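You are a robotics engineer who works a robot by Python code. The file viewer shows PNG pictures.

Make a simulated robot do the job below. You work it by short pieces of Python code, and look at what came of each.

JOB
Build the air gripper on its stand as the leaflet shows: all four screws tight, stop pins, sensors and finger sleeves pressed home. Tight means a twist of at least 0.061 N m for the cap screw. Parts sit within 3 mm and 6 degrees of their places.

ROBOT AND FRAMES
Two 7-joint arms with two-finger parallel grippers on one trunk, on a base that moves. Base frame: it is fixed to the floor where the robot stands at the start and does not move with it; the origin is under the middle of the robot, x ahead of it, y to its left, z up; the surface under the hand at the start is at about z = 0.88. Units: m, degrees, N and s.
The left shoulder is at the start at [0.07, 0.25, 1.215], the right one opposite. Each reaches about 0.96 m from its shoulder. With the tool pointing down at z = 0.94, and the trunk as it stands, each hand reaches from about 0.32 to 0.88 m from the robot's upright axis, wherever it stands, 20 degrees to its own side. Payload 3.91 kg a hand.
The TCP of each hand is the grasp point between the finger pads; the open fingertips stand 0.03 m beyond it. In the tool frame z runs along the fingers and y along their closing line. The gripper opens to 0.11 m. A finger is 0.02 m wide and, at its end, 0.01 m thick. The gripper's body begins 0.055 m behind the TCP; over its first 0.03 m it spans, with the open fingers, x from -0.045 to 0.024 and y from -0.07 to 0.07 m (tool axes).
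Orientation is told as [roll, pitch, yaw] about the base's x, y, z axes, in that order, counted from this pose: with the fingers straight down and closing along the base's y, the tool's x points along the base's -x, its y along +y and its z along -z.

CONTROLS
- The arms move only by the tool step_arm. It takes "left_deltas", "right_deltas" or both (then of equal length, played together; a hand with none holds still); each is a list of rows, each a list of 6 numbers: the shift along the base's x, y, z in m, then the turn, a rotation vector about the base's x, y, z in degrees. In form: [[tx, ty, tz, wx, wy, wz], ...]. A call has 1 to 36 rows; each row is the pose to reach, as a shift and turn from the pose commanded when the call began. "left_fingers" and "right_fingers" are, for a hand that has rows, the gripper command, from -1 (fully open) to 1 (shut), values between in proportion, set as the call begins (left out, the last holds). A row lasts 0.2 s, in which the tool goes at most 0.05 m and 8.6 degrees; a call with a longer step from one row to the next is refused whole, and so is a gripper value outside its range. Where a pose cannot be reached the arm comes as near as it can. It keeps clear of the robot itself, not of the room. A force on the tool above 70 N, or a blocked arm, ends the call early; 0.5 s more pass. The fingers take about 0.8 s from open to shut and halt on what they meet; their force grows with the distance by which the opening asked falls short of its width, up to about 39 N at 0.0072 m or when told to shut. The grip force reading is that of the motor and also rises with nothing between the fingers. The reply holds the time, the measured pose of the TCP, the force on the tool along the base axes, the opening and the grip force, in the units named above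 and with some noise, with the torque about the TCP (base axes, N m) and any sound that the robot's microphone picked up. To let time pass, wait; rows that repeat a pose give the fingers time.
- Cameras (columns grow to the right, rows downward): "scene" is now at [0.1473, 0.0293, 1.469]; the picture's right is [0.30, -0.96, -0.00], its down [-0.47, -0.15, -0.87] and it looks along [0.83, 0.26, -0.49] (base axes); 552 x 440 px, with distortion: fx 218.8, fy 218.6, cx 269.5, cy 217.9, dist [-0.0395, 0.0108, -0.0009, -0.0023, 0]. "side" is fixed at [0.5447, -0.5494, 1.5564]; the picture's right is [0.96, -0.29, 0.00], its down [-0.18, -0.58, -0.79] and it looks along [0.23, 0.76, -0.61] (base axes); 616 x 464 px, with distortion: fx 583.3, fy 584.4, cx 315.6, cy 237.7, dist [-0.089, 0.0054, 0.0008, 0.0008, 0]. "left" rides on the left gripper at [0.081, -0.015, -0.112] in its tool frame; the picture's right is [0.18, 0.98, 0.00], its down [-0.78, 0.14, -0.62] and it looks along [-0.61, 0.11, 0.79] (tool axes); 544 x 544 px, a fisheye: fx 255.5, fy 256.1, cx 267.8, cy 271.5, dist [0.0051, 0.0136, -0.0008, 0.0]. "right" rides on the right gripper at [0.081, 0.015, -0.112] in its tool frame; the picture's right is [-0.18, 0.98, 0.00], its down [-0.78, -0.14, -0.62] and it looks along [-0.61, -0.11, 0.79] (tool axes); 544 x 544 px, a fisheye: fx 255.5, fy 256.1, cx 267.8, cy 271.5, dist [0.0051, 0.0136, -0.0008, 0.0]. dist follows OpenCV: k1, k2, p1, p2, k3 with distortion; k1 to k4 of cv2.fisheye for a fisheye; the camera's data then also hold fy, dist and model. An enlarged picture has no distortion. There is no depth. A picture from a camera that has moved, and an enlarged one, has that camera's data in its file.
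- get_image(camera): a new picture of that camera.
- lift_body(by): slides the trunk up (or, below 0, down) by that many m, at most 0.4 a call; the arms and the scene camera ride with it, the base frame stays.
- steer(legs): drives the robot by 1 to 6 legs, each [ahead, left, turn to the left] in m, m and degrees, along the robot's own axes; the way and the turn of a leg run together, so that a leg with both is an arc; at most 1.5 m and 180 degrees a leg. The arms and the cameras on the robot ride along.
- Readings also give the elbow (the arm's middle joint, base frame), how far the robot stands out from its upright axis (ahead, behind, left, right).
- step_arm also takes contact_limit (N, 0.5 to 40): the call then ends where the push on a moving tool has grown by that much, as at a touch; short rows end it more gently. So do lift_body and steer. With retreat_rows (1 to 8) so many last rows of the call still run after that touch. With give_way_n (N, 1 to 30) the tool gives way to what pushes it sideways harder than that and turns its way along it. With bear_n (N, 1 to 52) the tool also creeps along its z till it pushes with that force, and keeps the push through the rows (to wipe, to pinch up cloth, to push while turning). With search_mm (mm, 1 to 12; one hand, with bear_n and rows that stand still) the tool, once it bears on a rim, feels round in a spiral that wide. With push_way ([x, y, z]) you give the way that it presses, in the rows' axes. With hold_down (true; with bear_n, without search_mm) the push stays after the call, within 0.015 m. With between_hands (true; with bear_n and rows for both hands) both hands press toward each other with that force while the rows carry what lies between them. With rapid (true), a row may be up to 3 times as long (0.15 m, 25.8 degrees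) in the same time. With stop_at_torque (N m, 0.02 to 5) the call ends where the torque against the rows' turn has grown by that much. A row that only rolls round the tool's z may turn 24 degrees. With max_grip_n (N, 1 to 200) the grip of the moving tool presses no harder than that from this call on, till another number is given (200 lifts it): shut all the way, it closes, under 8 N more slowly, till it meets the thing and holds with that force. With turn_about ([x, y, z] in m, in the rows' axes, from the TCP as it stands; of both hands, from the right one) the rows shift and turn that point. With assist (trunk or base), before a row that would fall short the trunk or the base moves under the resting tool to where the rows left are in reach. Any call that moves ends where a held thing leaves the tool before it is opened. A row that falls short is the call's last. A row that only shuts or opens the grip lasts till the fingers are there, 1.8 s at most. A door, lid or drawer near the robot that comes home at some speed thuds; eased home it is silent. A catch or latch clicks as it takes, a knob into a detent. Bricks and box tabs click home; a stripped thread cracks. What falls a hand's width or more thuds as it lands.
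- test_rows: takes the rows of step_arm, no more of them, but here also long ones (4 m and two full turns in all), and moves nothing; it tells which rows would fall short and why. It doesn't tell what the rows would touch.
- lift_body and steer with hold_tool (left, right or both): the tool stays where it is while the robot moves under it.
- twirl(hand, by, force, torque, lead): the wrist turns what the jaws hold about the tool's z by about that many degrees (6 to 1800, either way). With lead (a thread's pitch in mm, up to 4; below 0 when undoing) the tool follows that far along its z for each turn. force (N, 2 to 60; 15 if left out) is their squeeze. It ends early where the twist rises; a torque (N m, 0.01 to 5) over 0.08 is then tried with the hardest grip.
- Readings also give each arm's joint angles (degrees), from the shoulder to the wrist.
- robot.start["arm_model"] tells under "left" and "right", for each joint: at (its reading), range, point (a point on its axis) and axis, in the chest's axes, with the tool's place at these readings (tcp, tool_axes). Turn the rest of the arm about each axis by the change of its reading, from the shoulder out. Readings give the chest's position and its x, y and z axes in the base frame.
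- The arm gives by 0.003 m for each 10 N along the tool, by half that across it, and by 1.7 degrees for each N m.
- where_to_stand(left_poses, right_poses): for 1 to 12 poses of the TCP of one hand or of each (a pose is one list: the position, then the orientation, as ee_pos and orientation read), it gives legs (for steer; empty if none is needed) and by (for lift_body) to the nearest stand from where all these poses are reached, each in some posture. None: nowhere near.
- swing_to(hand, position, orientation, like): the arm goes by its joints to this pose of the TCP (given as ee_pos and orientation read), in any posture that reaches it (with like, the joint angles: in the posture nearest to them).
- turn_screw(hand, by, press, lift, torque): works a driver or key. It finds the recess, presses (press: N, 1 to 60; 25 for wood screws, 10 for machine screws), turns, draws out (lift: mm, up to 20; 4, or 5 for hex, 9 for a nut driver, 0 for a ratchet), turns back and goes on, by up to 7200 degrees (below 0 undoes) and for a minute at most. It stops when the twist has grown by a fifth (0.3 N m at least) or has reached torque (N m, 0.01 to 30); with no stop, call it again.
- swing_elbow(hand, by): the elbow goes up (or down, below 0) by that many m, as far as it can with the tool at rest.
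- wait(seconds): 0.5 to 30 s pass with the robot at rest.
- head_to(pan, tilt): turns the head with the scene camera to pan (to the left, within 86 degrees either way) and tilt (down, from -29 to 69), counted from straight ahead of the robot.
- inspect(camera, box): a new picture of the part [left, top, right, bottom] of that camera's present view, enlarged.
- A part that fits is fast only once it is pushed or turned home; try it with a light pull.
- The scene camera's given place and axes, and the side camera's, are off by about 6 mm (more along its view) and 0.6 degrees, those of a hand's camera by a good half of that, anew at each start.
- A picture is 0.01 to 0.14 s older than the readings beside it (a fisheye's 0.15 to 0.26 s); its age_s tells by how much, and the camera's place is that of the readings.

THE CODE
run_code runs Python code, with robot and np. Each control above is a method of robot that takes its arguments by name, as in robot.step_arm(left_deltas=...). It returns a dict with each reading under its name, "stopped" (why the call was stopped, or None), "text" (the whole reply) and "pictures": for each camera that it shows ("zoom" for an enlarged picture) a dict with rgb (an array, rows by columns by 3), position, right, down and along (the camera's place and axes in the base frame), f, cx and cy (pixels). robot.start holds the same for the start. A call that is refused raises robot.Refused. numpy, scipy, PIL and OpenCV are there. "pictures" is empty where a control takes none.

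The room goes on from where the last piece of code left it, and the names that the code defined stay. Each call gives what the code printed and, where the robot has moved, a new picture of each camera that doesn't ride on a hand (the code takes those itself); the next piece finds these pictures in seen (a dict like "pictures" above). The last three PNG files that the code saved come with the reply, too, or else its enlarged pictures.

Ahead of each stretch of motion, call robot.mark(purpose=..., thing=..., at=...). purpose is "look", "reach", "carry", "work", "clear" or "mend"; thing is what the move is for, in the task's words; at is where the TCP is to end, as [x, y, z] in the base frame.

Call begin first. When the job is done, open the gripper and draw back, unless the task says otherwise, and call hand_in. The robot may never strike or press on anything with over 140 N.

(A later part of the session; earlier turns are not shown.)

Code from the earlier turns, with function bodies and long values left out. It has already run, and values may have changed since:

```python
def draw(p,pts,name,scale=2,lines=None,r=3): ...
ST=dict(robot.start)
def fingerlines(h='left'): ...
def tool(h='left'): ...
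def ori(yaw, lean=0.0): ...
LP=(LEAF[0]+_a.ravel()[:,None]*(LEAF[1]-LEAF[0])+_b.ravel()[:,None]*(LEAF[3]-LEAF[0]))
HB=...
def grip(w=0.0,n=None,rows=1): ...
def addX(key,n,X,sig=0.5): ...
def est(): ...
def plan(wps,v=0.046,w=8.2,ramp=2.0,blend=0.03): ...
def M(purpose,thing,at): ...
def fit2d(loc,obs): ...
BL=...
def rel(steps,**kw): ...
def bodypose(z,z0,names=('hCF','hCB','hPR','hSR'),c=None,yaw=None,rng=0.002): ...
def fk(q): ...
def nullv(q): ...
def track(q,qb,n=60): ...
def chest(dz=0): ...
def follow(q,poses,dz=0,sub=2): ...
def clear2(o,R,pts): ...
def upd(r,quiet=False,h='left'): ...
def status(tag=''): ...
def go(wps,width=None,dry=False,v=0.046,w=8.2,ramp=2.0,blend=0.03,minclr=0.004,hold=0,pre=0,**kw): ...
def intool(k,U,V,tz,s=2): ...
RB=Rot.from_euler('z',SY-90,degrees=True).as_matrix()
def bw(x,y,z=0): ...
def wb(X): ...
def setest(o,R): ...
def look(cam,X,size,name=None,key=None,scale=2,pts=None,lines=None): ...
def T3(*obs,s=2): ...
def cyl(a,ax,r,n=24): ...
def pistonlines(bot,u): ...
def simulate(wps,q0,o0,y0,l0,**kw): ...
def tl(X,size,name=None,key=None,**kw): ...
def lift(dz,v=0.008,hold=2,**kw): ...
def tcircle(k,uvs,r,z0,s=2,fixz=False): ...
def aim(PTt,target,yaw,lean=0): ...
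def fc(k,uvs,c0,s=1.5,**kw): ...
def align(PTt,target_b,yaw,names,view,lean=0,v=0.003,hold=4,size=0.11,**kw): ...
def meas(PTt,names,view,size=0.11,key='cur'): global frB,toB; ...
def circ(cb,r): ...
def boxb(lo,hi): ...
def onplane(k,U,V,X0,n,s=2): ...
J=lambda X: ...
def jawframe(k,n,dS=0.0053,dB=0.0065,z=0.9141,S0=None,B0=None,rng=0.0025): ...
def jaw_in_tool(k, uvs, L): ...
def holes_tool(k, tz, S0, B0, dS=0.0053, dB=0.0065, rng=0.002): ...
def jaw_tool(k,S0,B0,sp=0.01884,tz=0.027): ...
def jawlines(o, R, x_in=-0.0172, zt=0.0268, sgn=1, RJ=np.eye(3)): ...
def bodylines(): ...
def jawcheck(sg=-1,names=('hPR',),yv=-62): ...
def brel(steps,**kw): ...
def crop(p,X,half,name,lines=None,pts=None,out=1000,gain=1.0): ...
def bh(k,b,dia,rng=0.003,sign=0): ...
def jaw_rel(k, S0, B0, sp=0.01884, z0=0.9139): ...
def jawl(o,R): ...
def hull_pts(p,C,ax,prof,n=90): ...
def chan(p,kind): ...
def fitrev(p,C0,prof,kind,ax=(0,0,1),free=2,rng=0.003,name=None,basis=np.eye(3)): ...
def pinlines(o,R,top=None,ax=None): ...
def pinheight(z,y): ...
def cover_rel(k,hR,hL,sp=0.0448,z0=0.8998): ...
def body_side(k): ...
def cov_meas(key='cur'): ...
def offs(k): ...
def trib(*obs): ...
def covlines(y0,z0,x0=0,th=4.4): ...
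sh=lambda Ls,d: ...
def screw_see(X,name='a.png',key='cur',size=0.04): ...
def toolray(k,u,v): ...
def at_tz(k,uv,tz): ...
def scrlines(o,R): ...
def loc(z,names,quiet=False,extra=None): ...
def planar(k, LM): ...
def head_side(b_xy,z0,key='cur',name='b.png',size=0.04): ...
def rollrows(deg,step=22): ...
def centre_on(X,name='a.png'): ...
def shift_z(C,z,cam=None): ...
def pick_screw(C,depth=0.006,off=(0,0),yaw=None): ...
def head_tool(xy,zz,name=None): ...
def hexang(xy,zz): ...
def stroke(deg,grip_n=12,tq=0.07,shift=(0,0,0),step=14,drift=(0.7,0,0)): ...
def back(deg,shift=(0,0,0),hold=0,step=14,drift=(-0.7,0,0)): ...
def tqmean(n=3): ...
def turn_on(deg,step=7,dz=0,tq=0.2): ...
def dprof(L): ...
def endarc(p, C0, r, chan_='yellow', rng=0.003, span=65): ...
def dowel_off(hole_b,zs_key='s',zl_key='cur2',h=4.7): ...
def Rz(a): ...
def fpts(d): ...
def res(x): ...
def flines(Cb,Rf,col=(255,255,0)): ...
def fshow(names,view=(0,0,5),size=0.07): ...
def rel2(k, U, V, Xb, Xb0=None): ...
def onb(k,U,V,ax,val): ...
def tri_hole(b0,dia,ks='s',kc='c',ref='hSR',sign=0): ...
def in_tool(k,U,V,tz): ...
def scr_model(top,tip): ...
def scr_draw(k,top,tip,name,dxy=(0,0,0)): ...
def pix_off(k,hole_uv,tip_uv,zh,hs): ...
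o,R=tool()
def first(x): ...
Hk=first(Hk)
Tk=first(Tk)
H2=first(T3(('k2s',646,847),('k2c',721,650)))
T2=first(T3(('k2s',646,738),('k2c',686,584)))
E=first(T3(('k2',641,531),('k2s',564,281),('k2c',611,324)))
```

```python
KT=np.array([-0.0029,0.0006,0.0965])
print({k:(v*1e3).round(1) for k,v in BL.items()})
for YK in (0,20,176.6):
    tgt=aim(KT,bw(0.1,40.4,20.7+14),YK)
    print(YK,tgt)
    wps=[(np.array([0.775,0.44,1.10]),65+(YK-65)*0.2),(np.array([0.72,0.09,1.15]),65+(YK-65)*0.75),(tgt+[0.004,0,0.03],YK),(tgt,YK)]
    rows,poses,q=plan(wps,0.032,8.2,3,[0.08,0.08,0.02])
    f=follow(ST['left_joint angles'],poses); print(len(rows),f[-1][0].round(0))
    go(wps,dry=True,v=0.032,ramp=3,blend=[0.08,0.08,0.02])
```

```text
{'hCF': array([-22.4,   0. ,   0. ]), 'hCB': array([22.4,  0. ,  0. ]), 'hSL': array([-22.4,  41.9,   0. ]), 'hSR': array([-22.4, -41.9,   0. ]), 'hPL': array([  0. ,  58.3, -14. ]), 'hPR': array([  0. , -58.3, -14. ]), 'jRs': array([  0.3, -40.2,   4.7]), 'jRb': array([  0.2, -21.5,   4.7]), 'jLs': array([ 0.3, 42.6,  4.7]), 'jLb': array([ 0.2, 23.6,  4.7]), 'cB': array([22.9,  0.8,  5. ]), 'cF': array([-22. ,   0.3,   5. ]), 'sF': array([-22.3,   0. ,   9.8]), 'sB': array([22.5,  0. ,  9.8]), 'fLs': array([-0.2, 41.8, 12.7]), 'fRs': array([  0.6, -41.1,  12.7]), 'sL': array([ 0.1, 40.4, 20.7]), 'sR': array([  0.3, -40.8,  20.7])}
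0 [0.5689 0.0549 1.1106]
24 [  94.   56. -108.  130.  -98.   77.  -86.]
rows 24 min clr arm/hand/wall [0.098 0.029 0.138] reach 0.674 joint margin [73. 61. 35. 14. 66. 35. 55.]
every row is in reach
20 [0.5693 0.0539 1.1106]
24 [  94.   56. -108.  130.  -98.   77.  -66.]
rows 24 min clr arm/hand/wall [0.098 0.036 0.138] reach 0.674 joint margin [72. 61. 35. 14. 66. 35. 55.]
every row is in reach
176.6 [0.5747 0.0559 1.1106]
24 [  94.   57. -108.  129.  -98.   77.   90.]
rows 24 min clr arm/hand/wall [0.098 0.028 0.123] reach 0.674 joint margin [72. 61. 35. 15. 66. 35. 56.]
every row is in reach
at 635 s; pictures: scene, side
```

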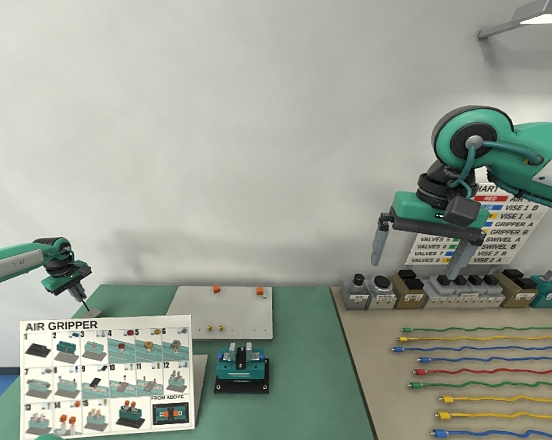

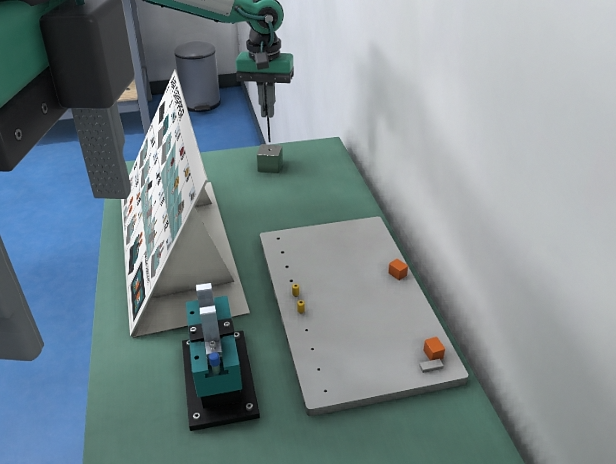

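```python
print(HB); print(LP.min(0),LP.max(0))
def hclr(o,R):
    X=(LP-o)@R; return [round(float(np.linalg.norm(np.maximum(np.maximum(np.array(lo)-X,X-np.array(hi)),0),axis=1).min()),3) for lo,hi in HB]
for y in range(-90,271,20):
    o=aim(KT,bw(0.1,40.4,15),y); print(y,hclr(o,ori(y)))
z=look('side',np.array([0.6,0.133,1.143]),0.2,'a.png','lfs',pts={'c':np.array([0.6,0.133,1.143])})
z=look('scene',np.array([0.6,0.133,1.143]),0.2,'b.png','lfc',pts={'c':np.array([0.6,0.133,1.143])})
```

```text
[([-0.012, -0.035, -0.055], [0.012, 0.035, 0.03]), ([-0.024, -0.062, -0.1], [0.024, 0.062, -0.055]), ([-0.045, -0.025, -0.11], [0, 0.025, -0.065]), ([-0.04, -0.04, -0.235], [0.04, 0.04, -0.1]), ([0.04, -0.035, -0.142], [0.112, 0.005, -0.1])]
[0.449 0.131 0.885] [0.6   0.558 1.143]
-90 [0.062, 0.051, 0.076, 0.059, 0.053]
-70 [0.052, 0.036, 0.068, 0.054, 0.068]
-50 [0.044, 0.018, 0.062, 0.058, 0.082]
-30 [0.04, 0.02, 0.059, 0.064, 0.095]
-10 [0.041, 0.02, 0.058, 0.064, 0.107]
10 [0.042, 0.022, 0.049, 0.058, 0.118]
30 [0.043, 0.039, 0.038, 0.056, 0.126]
50 [0.048, 0.054, 0.038, 0.063, 0.132]
70 [0.057, 0.061, 0.042, 0.066, 0.134]
90 [0.068, 0.056, 0.038, 0.063, 0.13]
110 [0.057, 0.042, 0.037, 0.056, 0.118]
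130 [0.048, 0.022, 0.047, 0.057, 0.103]
150 [0.042, 0.019, 0.057, 0.063, 0.087]
170 [0.04, 0.019, 0.058, 0.063, 0.072]
190 [0.04, 0.017, 0.061, 0.057, 0.06]
210 [0.039, 0.034, 0.067, 0.053, 0.051]
230 [0.043, 0.048, 0.075, 0.059, 0.048]
250 [0.051, 0.055, 0.081, 0.062, 0.048]
270 [0.062, 0.051, 0.076, 0.059, 0.053]
at 635 s; pictures: a.png, b.png
```

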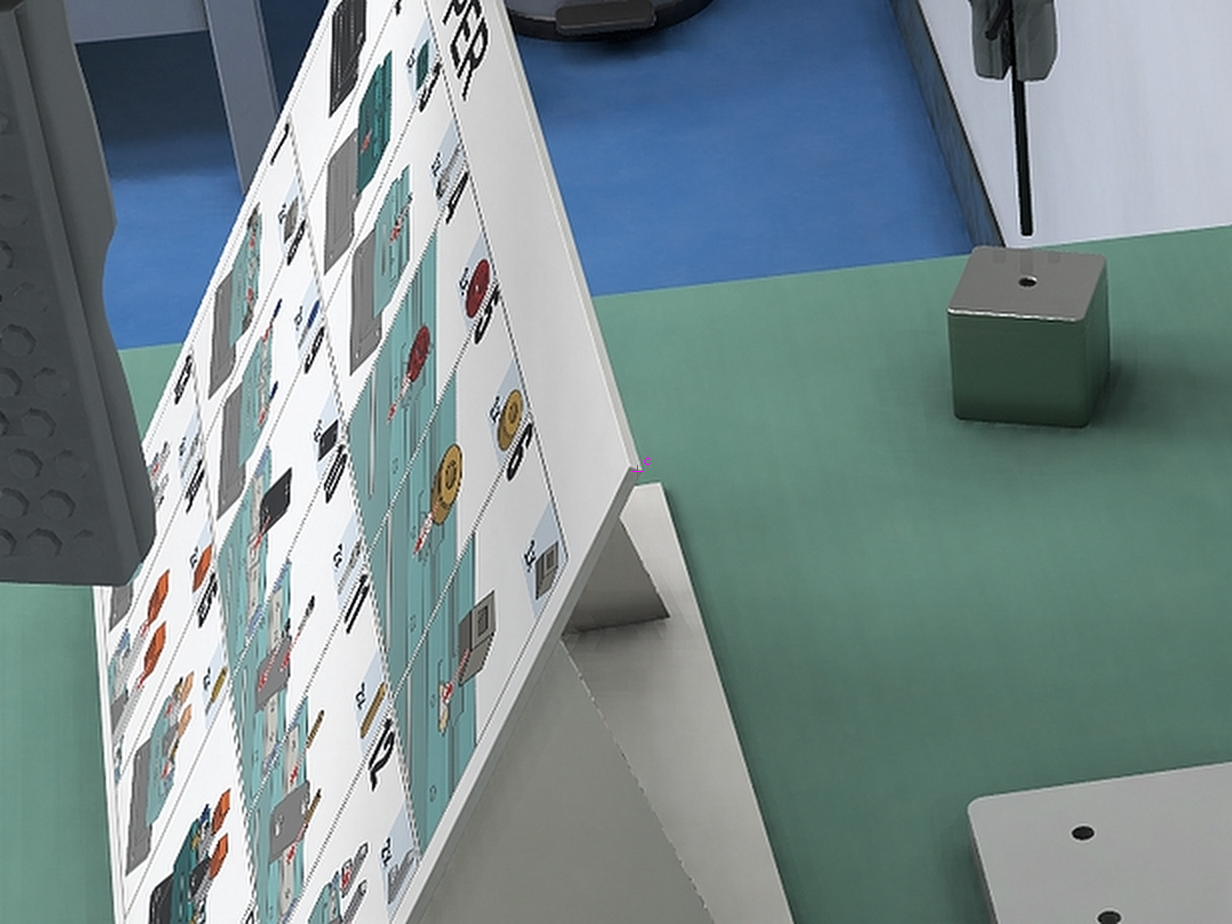

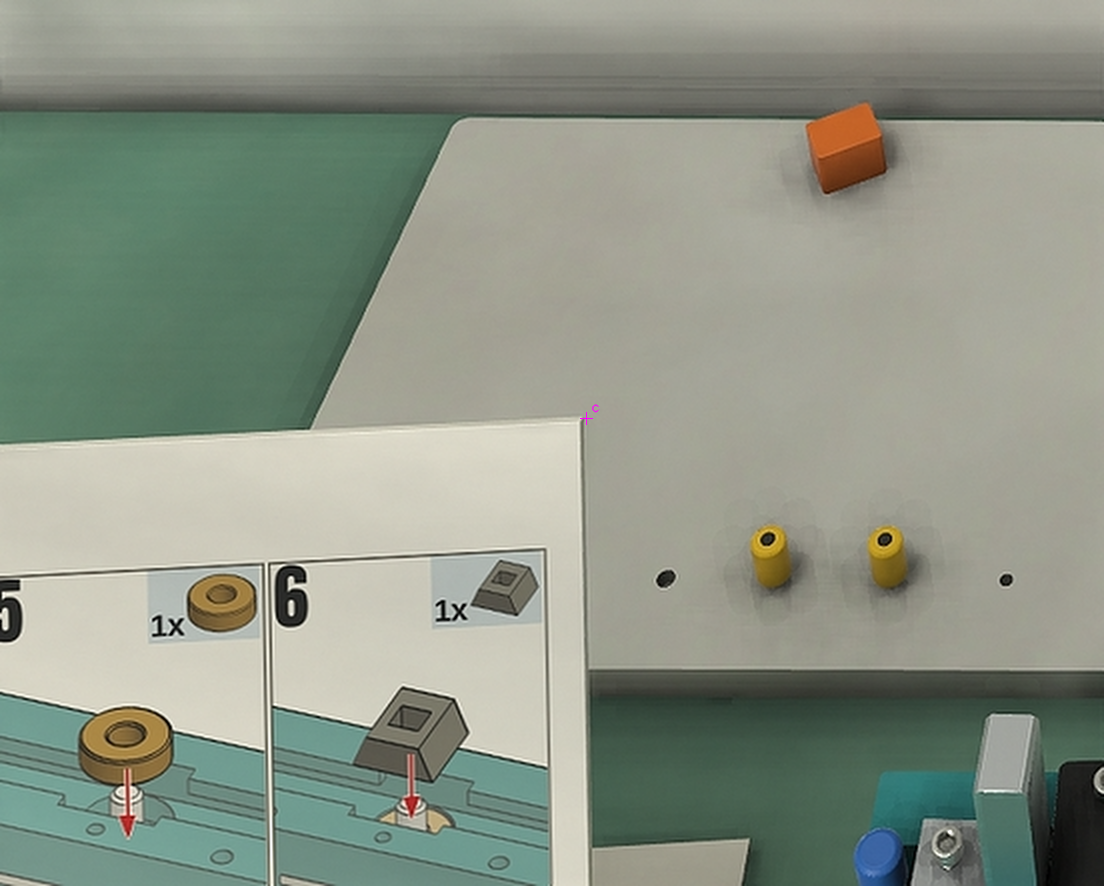

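```python
YK=22
tgt=aim(KT,bw(0.1,41.0,20.7+13),YK)
M('carry','hex key',tgt)
wps=[(np.array([0.775,0.44,1.10]),65+(YK-65)*0.2),(np.array([0.72,0.09,1.15]),65+(YK-65)*0.75),(tgt+[0.004,0.001,0.035],YK),(tgt,YK)]
go(wps,v=0.03,ramp=3,blend=[0.08,0.08,0.025],hold=4)
o,R=tool(); T=o+R@KT; print('tip',wb(T))
z=look('left',bw(0,40,25),0.08,'a.png','cur',pts={'tip':T,'sL':bw(0.1,40.4,20.7)})
z=look('side',bw(0,40,45),0.12,'b.png','s',pts={'tip':T,'sL':bw(0.1,40.4,20.7)})
z=look('scene',bw(0,30,35),0.14,'c.png','c',pts={'tip':T,'sL':bw(0.1,40.4,20.7)})
```

```text
t 641.5  | pos [0.5671 0.0565 1.1101] F [-0.5, 0.8, -0.2] mean [0.18, 0.17, -0.31] T [-0.02, -0.02, 0.01] w 0.0034 g 38.9
  tool [0.5676 0.0551 1.1085] tipz 1.0785 yaw 22.14 lean 0.00 side 0.27 clr [0.124 0.04  0.334] J [  97   56 -112  130  -97   75  -63]
   miss mm [-1.7   0.67 -1.1 ]
tip [-1.8325 41.9869 32.6074]
at 642 s; pictures: scene, side, a.png, b.png, c.png
```

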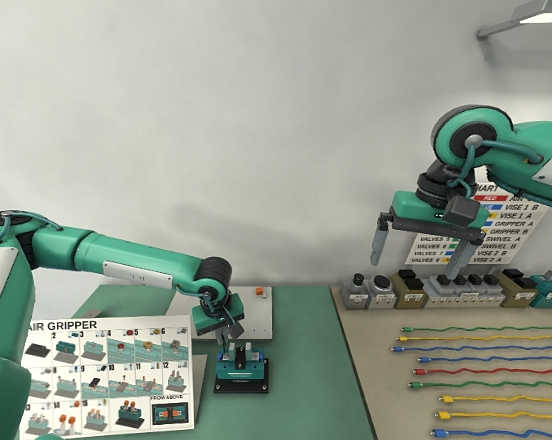

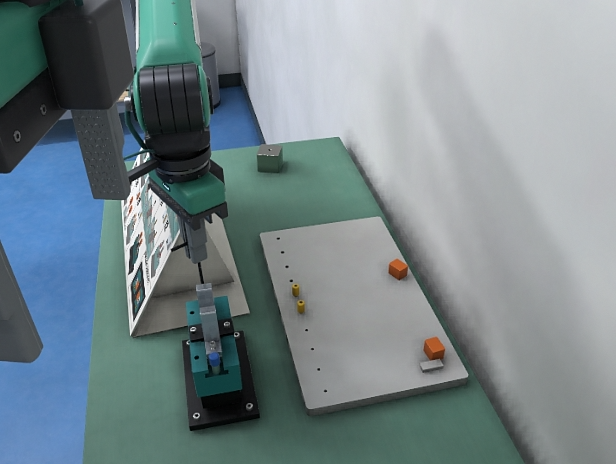

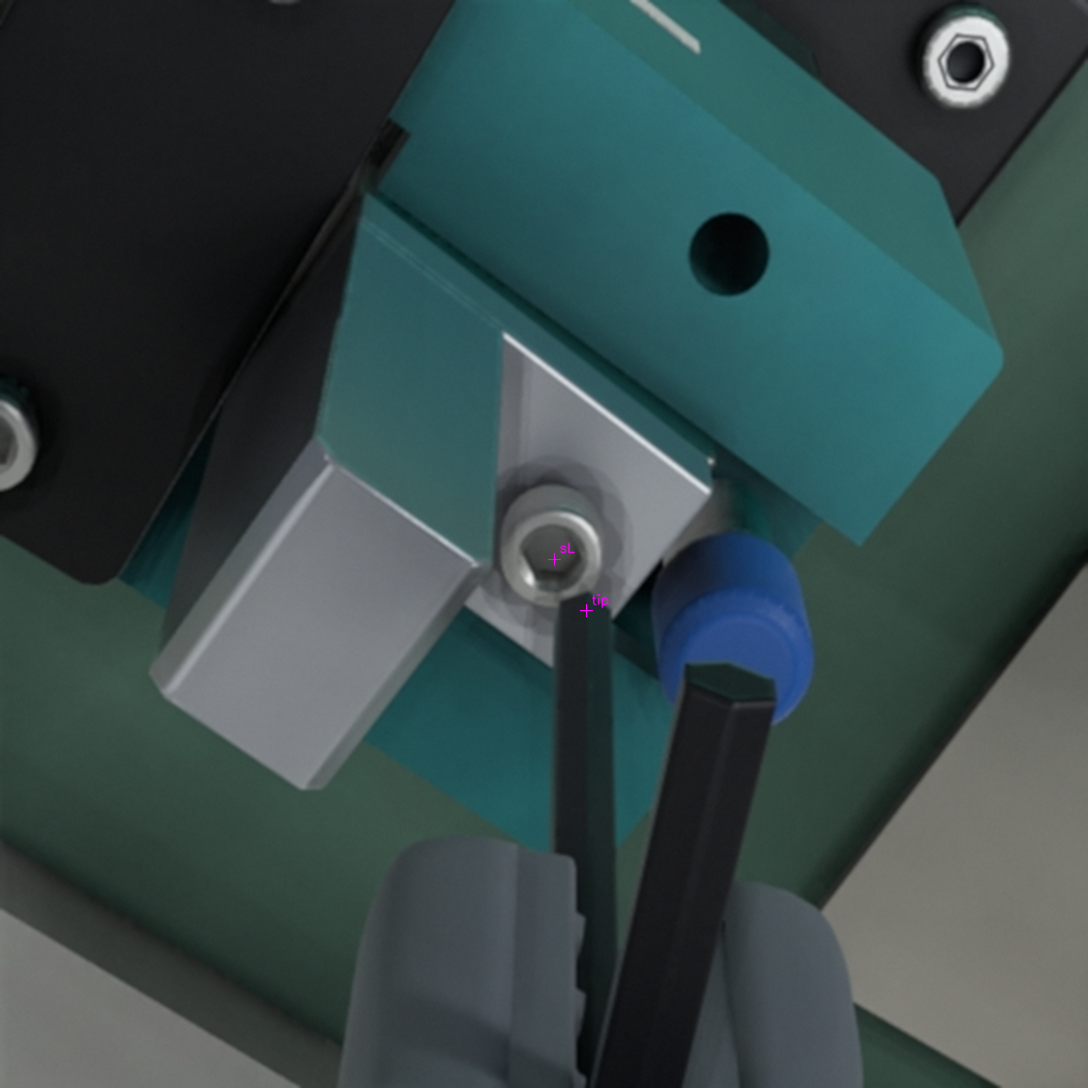

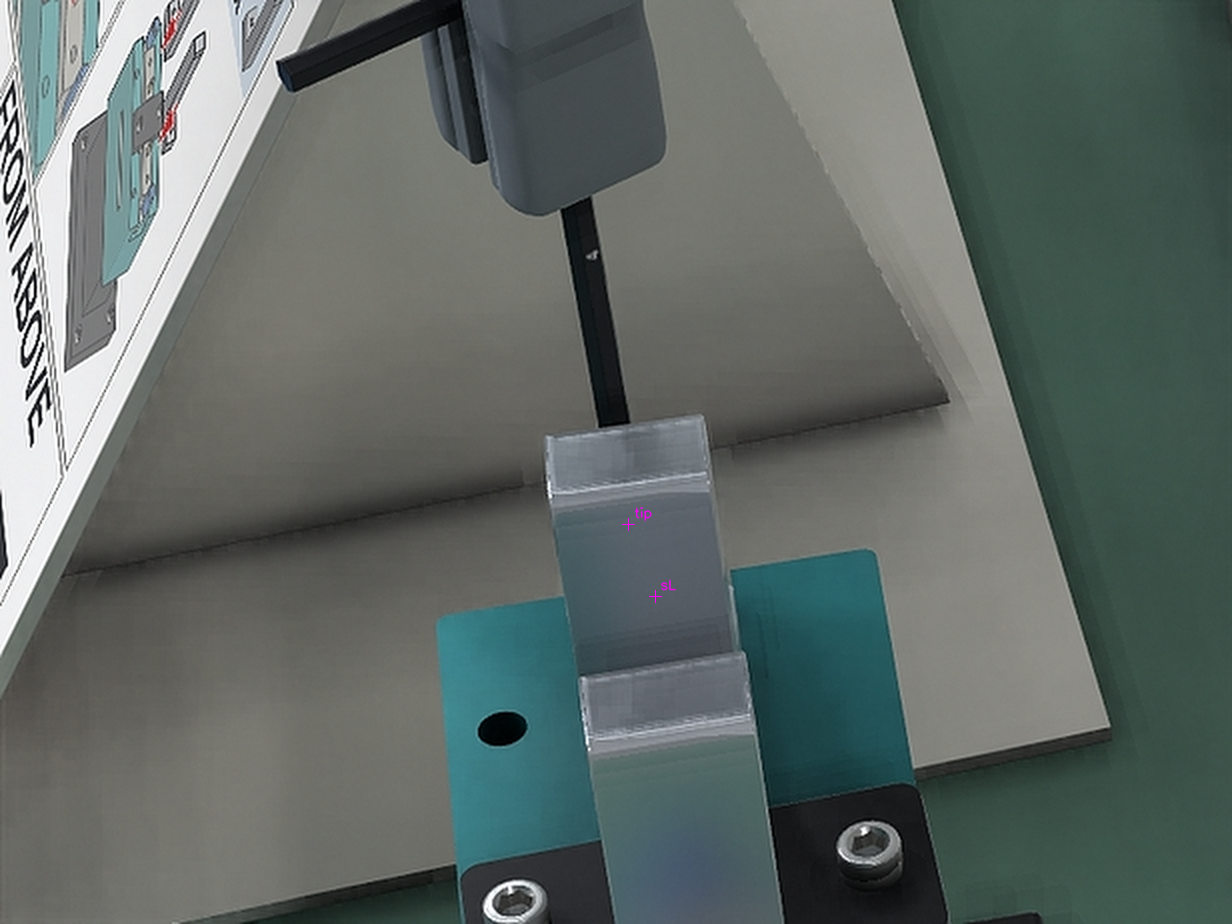

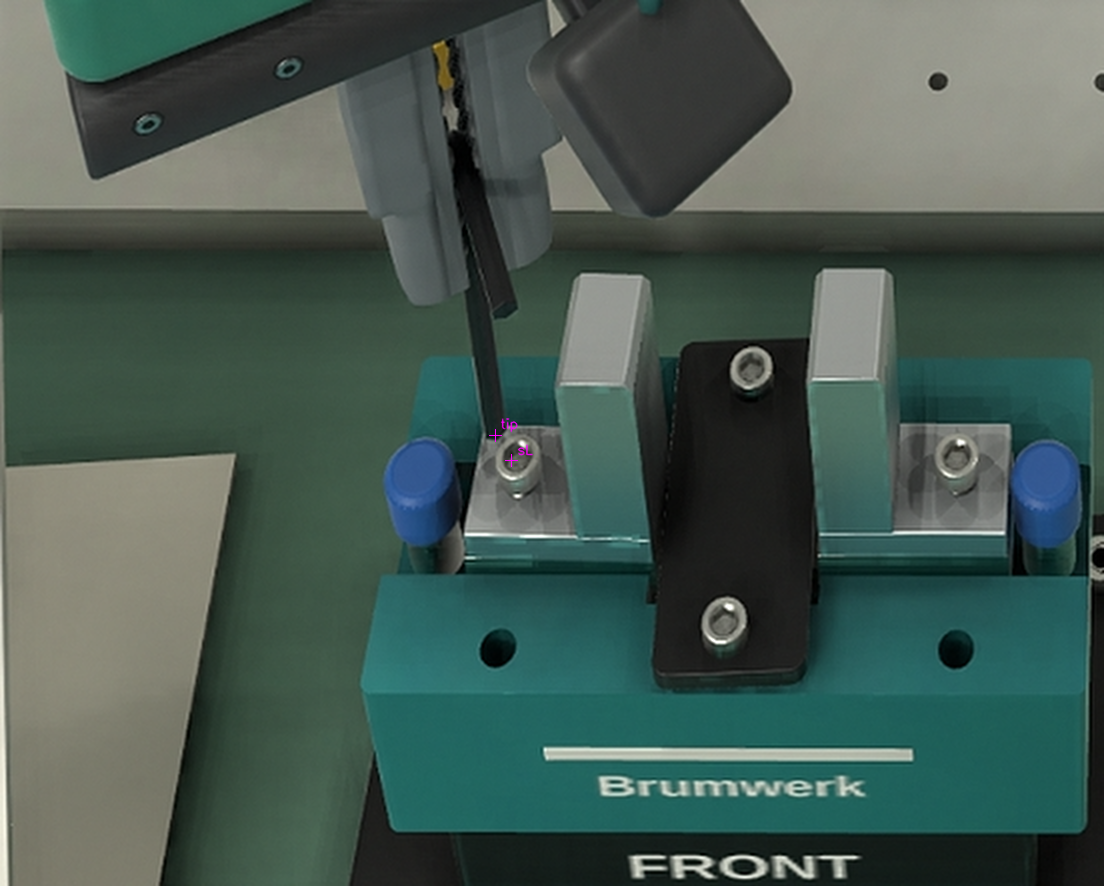

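```python
print(bh('cur',(0.1,40.4,20.7),0.0054,sign=1),bh('cur',(-22.4,41.9,0),0.0065,sign=1))
print(pix_off('cur',(552,556),(585,606),20.7,[9,10,11,12,13,14]))
print(pix_off('c',(516,456),(493,432),20.7,[9,10,11,12,13,14]))
for uv in ((577,207),(614,424)): print(onb('s',*uv,1,42.0).round(2))
for uv in ((545,437),(703,416)): print(onb('s',*uv,2,62.7).round(2))
```

```text
(array([-0.58, 40.31, 20.7 ]), np.float64(5.38), np.float64(9.1)) (array([-22.11,  41.76,   0.  ]), np.float64(6.43), np.float64(12.0))
[(9, array([-1.12,  2.33])), (10, array([-1.45,  2.09])), (11, array([-1.77,  1.84])), (12, array([-2.09,  1.6 ])), (13, array([-2.41,  1.36])), (14, array([-2.73,  1.12]))]
[(9, array([-0.59,  3.35])), (10, array([-1.13,  3.17])), (11, array([-1.67,  2.98])), (12, array([-2.22,  2.79])), (13, array([-2.76,  2.6 ])), (14, array([-3.3 ,  2.42]))]
[-2.02 42.   86.81]
[-1.67 42.   50.15]
[-10.03  27.11  62.7 ]
[ 9.71 26.5  62.7 ]
at 642 s; pictures: none, as the robot has not moved
```

```python
d=np.array([1.7,-2.1,-6.0])
M('carry','hex key',tool()[0]+RB@d*1e-3)
brel([d*0.5,d,d,d,d])
o,R=tool(); T=o+R@KT; print('tip',wb(T))
z=look('left',bw(0,40,25),0.05,'a.png','cur',pts={'tip':T,'sL':bw(0.1,40.4,20.7)})
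z=look('side',bw(0,40,55),0.10,'b.png','s',pts={'tip':T,'sL':bw(0.1,40.4,20.7)})
z=look('scene',bw(0,35,35),0.10,'c.png','c',pts={'tip':T,'sL':bw(0.1,40.4,20.7)})
```

```text
t 642.6  | pos [0.5685 0.0534 1.1024] F [-0.9, -0.4, -0.4] mean [-0.28, -0.13, -0.12] T [-0.01, 0.01, 0.01] w 0.0034 g 38.8
  tool [0.5692 0.0529 1.1025] tipz 1.0725 yaw 22.05 lean 0.06 side 0.33 clr [0.119 0.038 0.333] J [  97   55 -112  130  -98   75  -63]
tip [-0.1334 40.0542 26.6073]
at 643 s; pictures: scene, side, a.png, b.png, c.png
```

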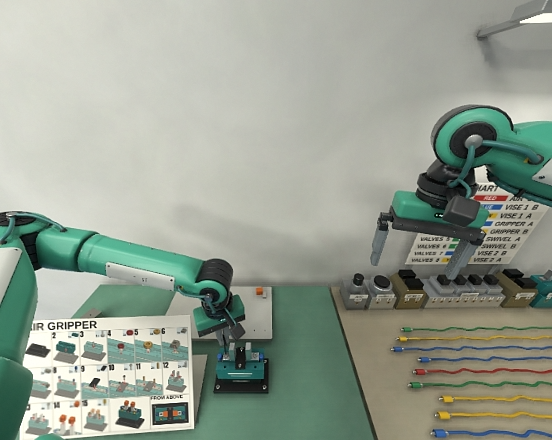

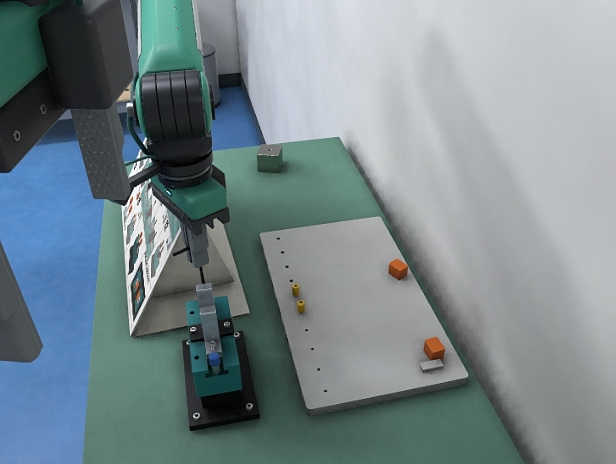

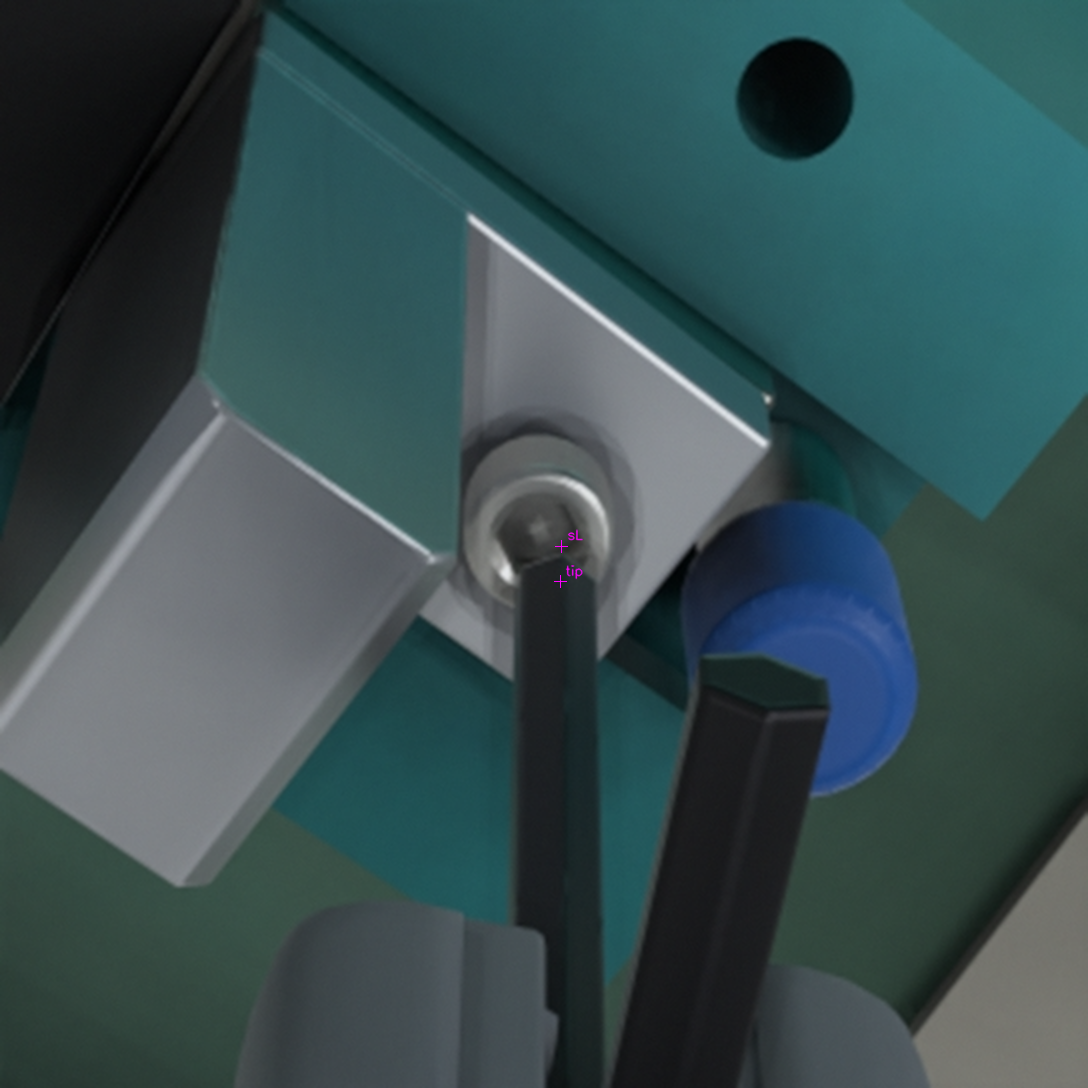

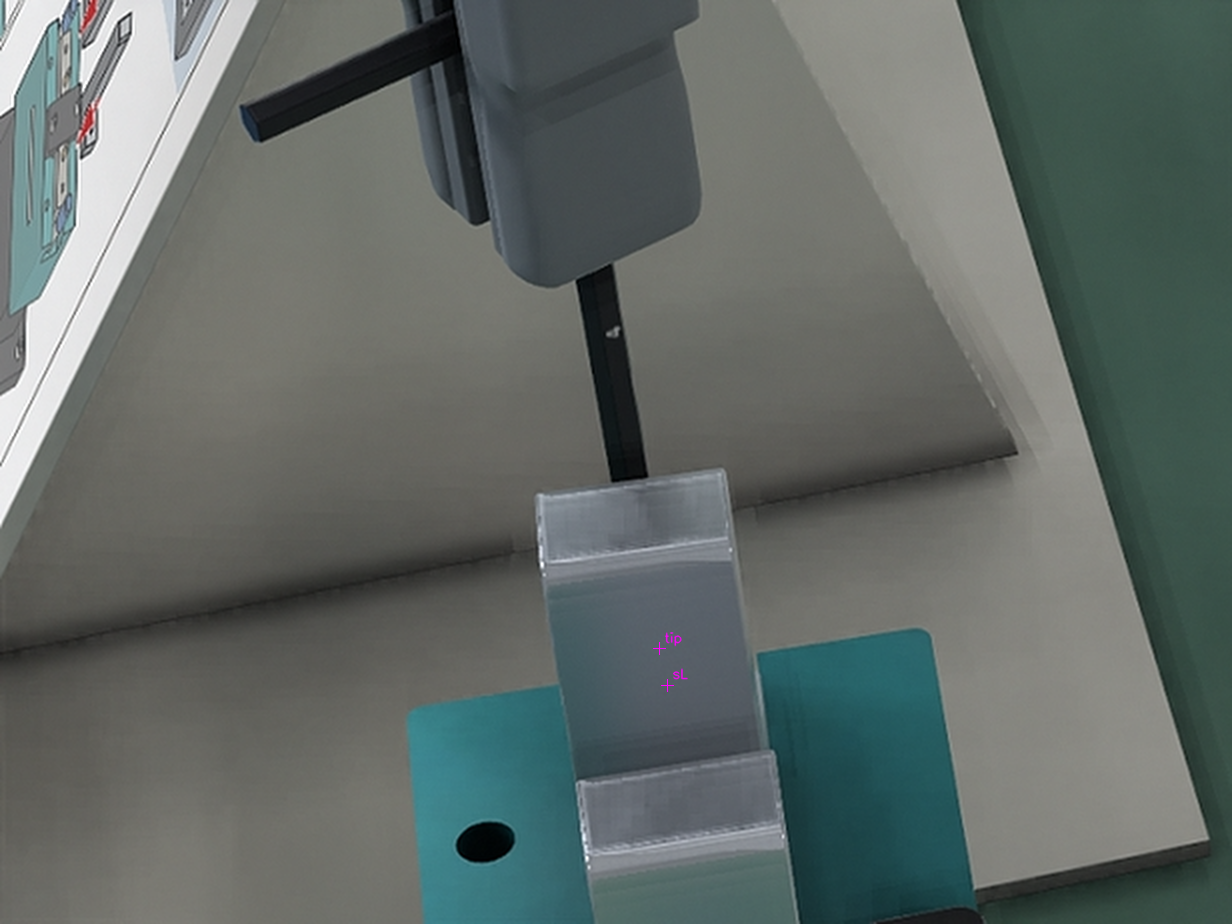

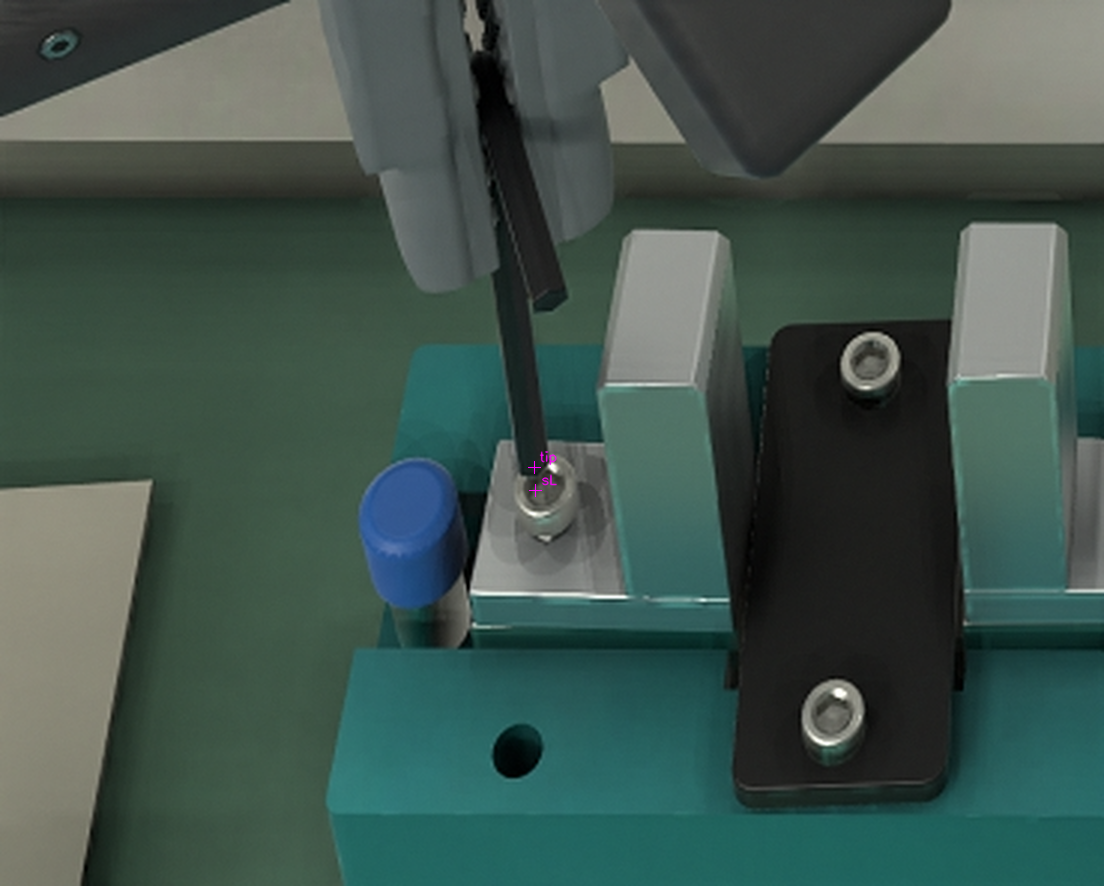

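```python
print(pix_off('cur',(539,541),(557,588),20.7,[4,5,6,7]))
print(pix_off('c',(546,485),(532,461),20.7,[4,5,6,7]))
for uv in ((596,275),(629,477)): print(onb('s',*uv,1,40.8).round(2))
```

```text
[(4, array([0.27, 1.37])), (5, array([-0.06,  1.13])), (6, array([-0.38,  0.88])), (7, array([-0.71,  0.64]))]
[(4, array([0.92, 1.67])), (5, array([0.38, 1.49])), (6, array([-0.16,  1.31])), (7, array([-0.7 ,  1.13]))]
[-0.63 40.8  80.15]
[-0.47 40.8  51.39]
at 643 s; pictures: none, as the robot has not moved
```

```python
d=np.array([0.3,-1.1,-1.0])
M('work','left finger screw',tool()[0]+RB@np.array([0.3,-1.1,-9])*1e-3)
brel([d,d])
print('elbow',ST.get('left_elbow'))
r=robot.turn_screw(hand='left',by=900,press=8,lift=5,torque=0.12)
print(r['text']); upd(r,True) ; status()
o,R=tool(); T=o+R@KT; print('tip',wb(T))
z=look('left',bw(0,40,25),0.07,'a.png','cur',pts={'tip':T,'sL':bw(0.1,40.4,20.7)})
z=look('side',bw(0,40,55),0.14,'b.png','s',pts={'tip':T,'sL':bw(0.1,40.4,20.7)})
z=look('scene',bw(0,35,35),0.10,'c.png','c',pts={'tip':T,'sL':bw(0.1,40.4,20.7)})
```

```text
t 643.2  | pos [0.5693 0.0524 1.1019] F [1.2, 0.1, -0.5] mean None T [0.04, 0.0, 0.01] w 0.0034 g 39.1
  tool [0.5709 0.052  1.1022] tipz 1.0722 yaw 22.04 lean 0.05 side 0.29 clr [0.118 0.036 0.331] J [  96   55 -112  129  -98   75  -63]
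elbow [0.5786, 0.4082, 1.3957]
time: 705.7
left_ee_pos: [0.5755, 0.0518, 1.0905]
left_orientation: [0.7, 2.4, 136.8]
left_ft_force: [0.6, 0.9, -1.2]
left_mean force: [0.01, 0.29, 3.67]
left_torque: [0.0, 0.01, 0.0]
left_width: 0.0035
left_grip_force: 38.9
left_joint angles: [80.5, 58.1, -96.0, 128.9, -104.5, 80.2, 49.3]
left_elbow: [0.5624, 0.4253, 1.338]
right_ee_pos: [0.4941, -0.3058, 1.4073]
right_orientation: [-0.1, 0.1, -20.2]
right_ft_force: [0.2, 0.5, -0.1]
right_mean force: [0.06, -0.07, -0.04]
right_torque: [0.0, 0.01, -0.01]
right_width: 0.11
right_grip_force: 0.1
right_joint angles: [113.6, 37.0, -84.1, 109.1, -65.2, 102.2, -104.2]
right_elbow: [0.27, -0.5904, 1.5122]
trunk travel left (down, up): [-0.812, 0.128]
robot x, y, heading: [0.0832, -0.0153, -20.4]
stands out: [0.538, 0.29, 0.65, 0.545]
chest position: [0.0893, -0.0153, 1.3776]
chest axes: [[0.938, -0.3465, -0.0036], [0.3465, 0.9381, -0.0005], [0.0035, -0.0008, 1.0]]
head pan, tilt: [17.2, 29.3]
turned: 0.0
stopped: the bit has found no recess
t 705.7 STOP the bit has found no recess | pos [0.5755 0.0518 1.0905] F [0.6, 0.9, -1.2] mean [0.01, 0.29, 3.67] T [0.0, 0.01, 0.0] w 0.0035 g 38.9
   > turned: 0.0
   > stopped: the bit has found no recess
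  tool [0.5757 0.0503 1.0911] tipz 1.0611 yaw 136.77 lean -2.45 side 0.69 clr [0.1   0.019 0.274] J [  80   58  -96  129 -104   80   49]
tip [ 4.1814 33.333  15.1452]
at 706 s; pictures: scene, side, a.png, b.png, c.png
```

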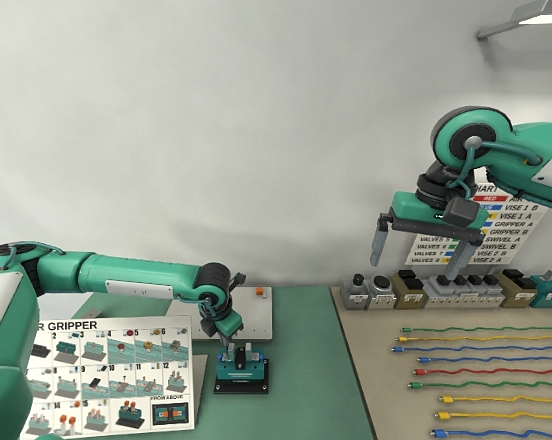

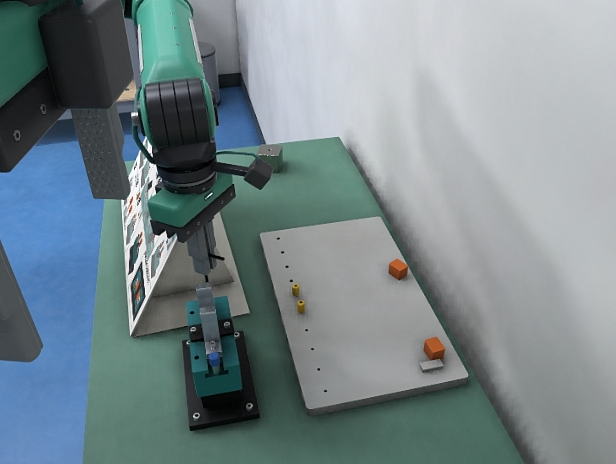

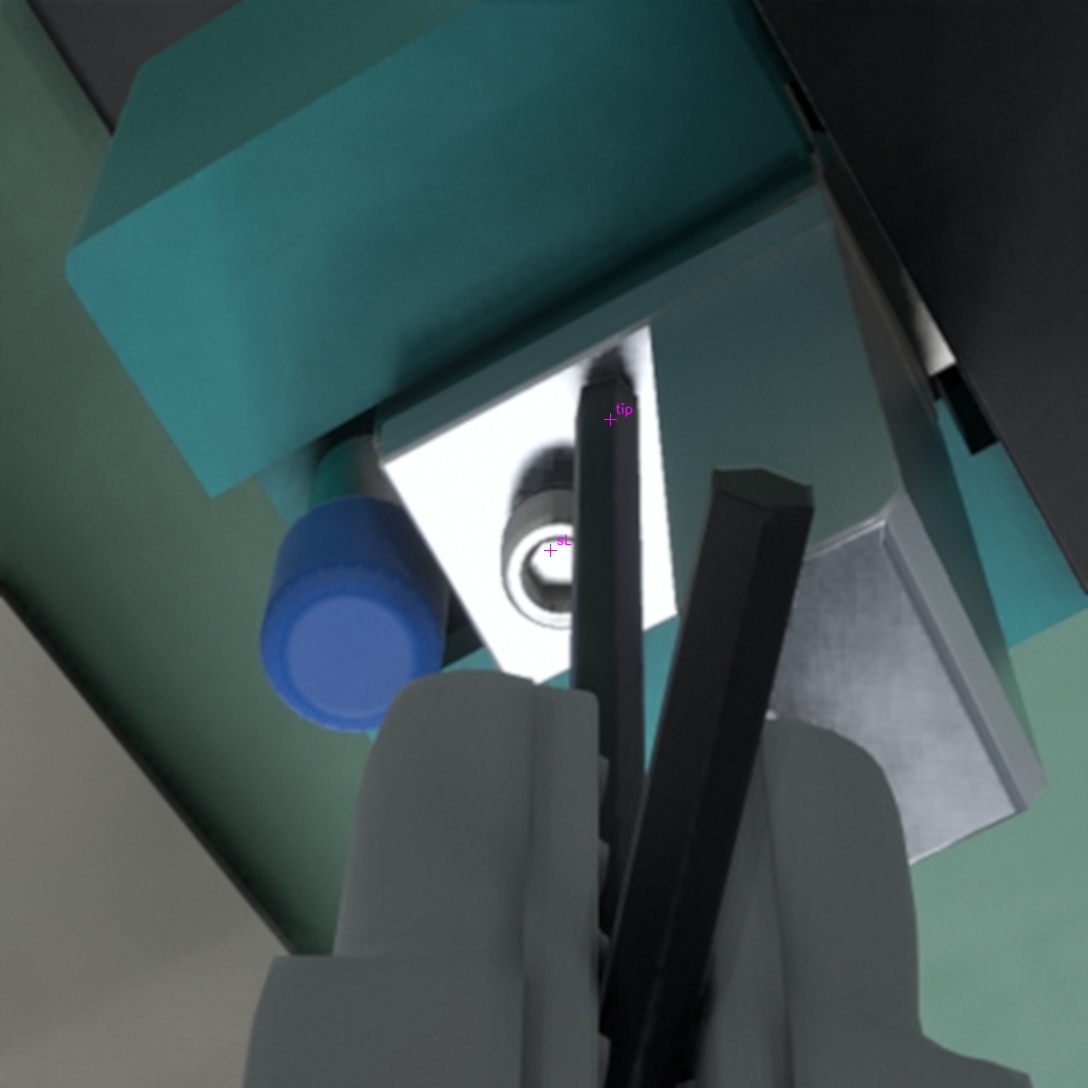

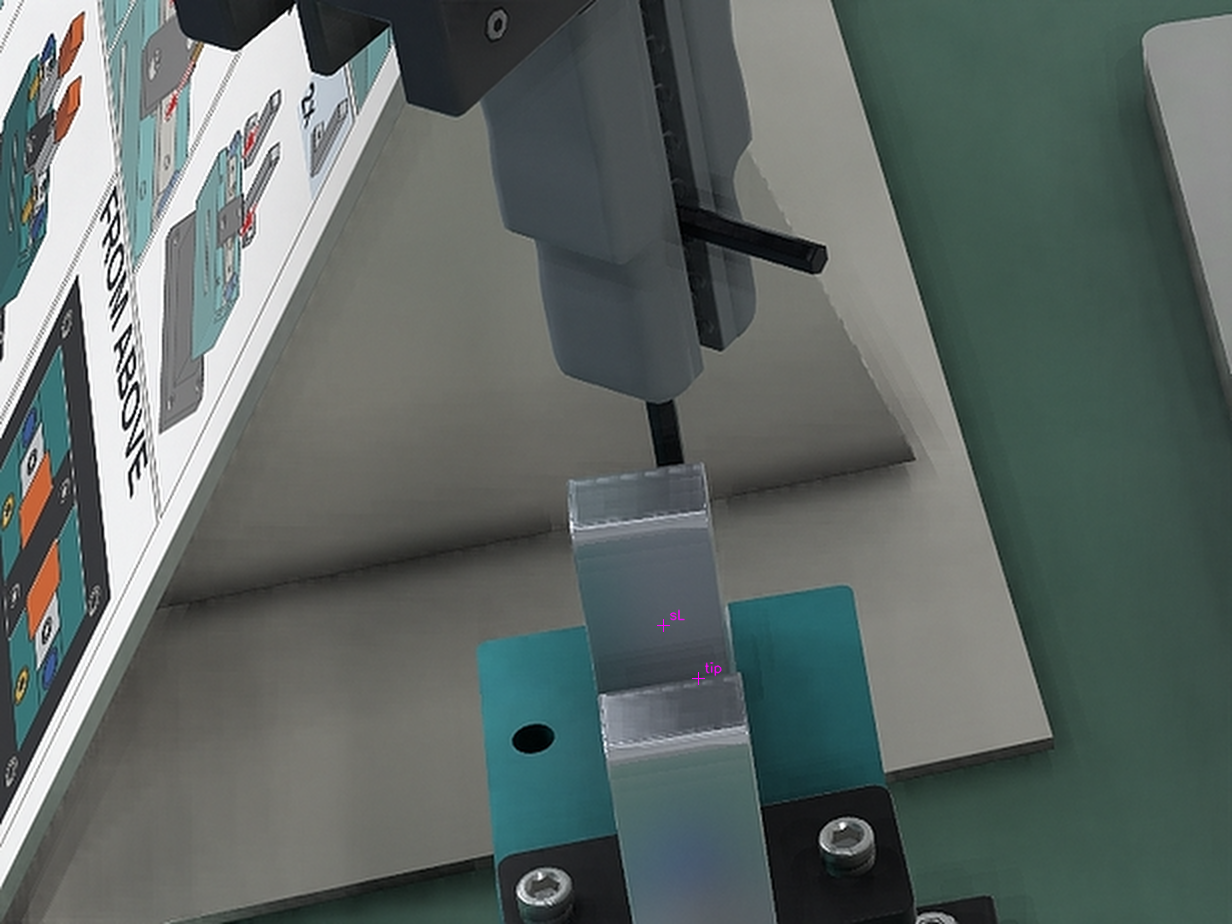

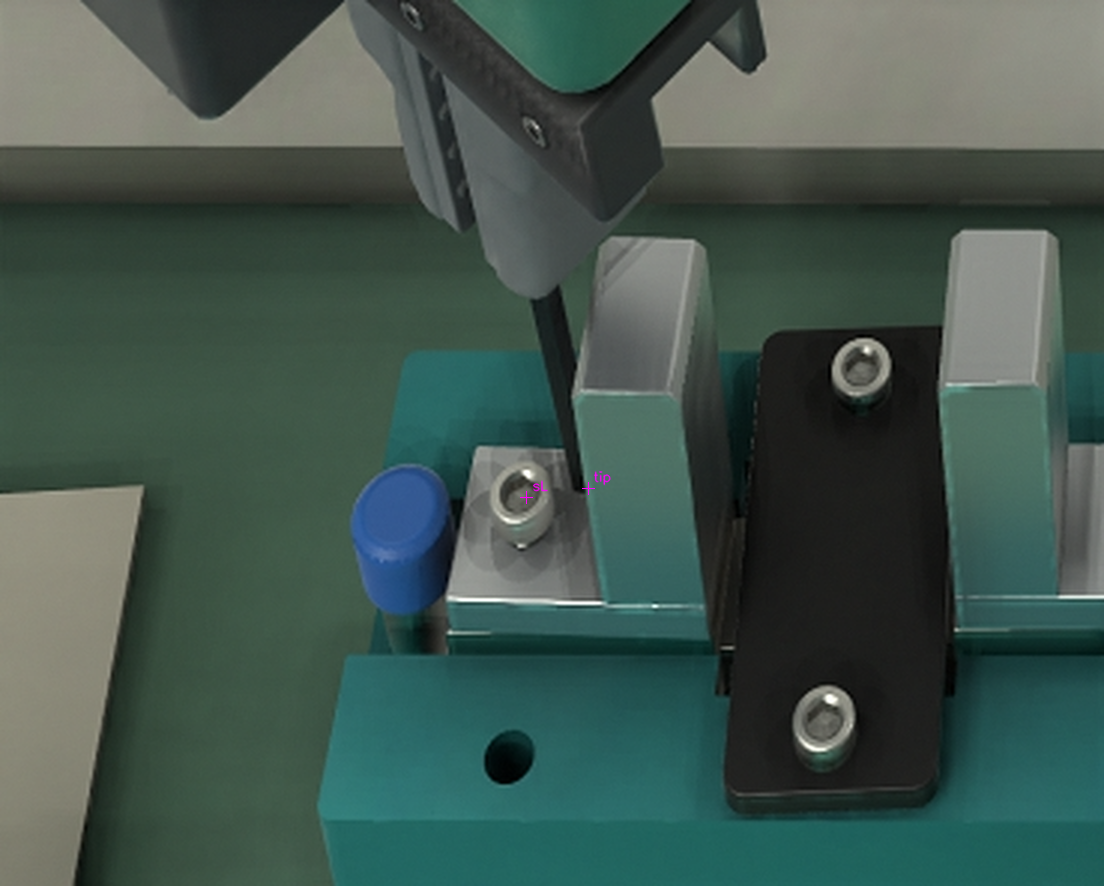

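```python
def keyview(name='a.png'):
    z=tl([0,0,0.07],0.06,None,'kv'); o,R=tool()
    draw(z,{'tip':o+R@KT,'e':o+R@np.array([0.0316,0.0004,0.0052])},name,2)
keyview()
print('before: tip',(in_tool('k2',554,488,0.0965)*1e3).round(2),'end',(in_tool('k2',641,531,0.0052)*1e3).round(2))
print('now: tip',(in_tool('cur',607,400,0.0965)*1e3).round(2),'end',(in_tool('cur',762,487,0.0052)*1e3).round(2))
o,R=tool()
E=first(T3(('cur',762,487),('s',818,259))); print('short end in tool',((E-o)@R*1e3).round(2))
T=first(T3(('cur',607,400),('c',581,484))); print('tip in tool',((T-o)@R*1e3).round(2),wb(T))
print(bh('cur',(0.1,42,20.7),0.0054,sign=0), bh('c',(0.8,41,20.7),0.0054,sign=1), bh('c',(-21.7,40.7,0),0.0065,sign=1))
```

```text
before: tip [-3.1   0.62 96.5 ] end [31.12  0.47  5.2 ]
now: tip [-1.63  0.16 96.5 ] end [31.62  0.05  5.2 ]
short end in tool [32.39 -0.2   3.76]
tip in tool [-2.48 -0.3  97.36] [ 5.1045 33.7242 14.2924]
(array([-0.86, 41.99, 20.7 ]), np.float64(5.26), np.float64(8.8)) (array([-0.  , 41.56, 20.7 ]), np.float64(5.41), np.float64(9.9)) (array([-21.61,  40.81,   0.  ]), np.float64(6.52), np.float64(11.6))
at 706 s; pictures: a.png
```

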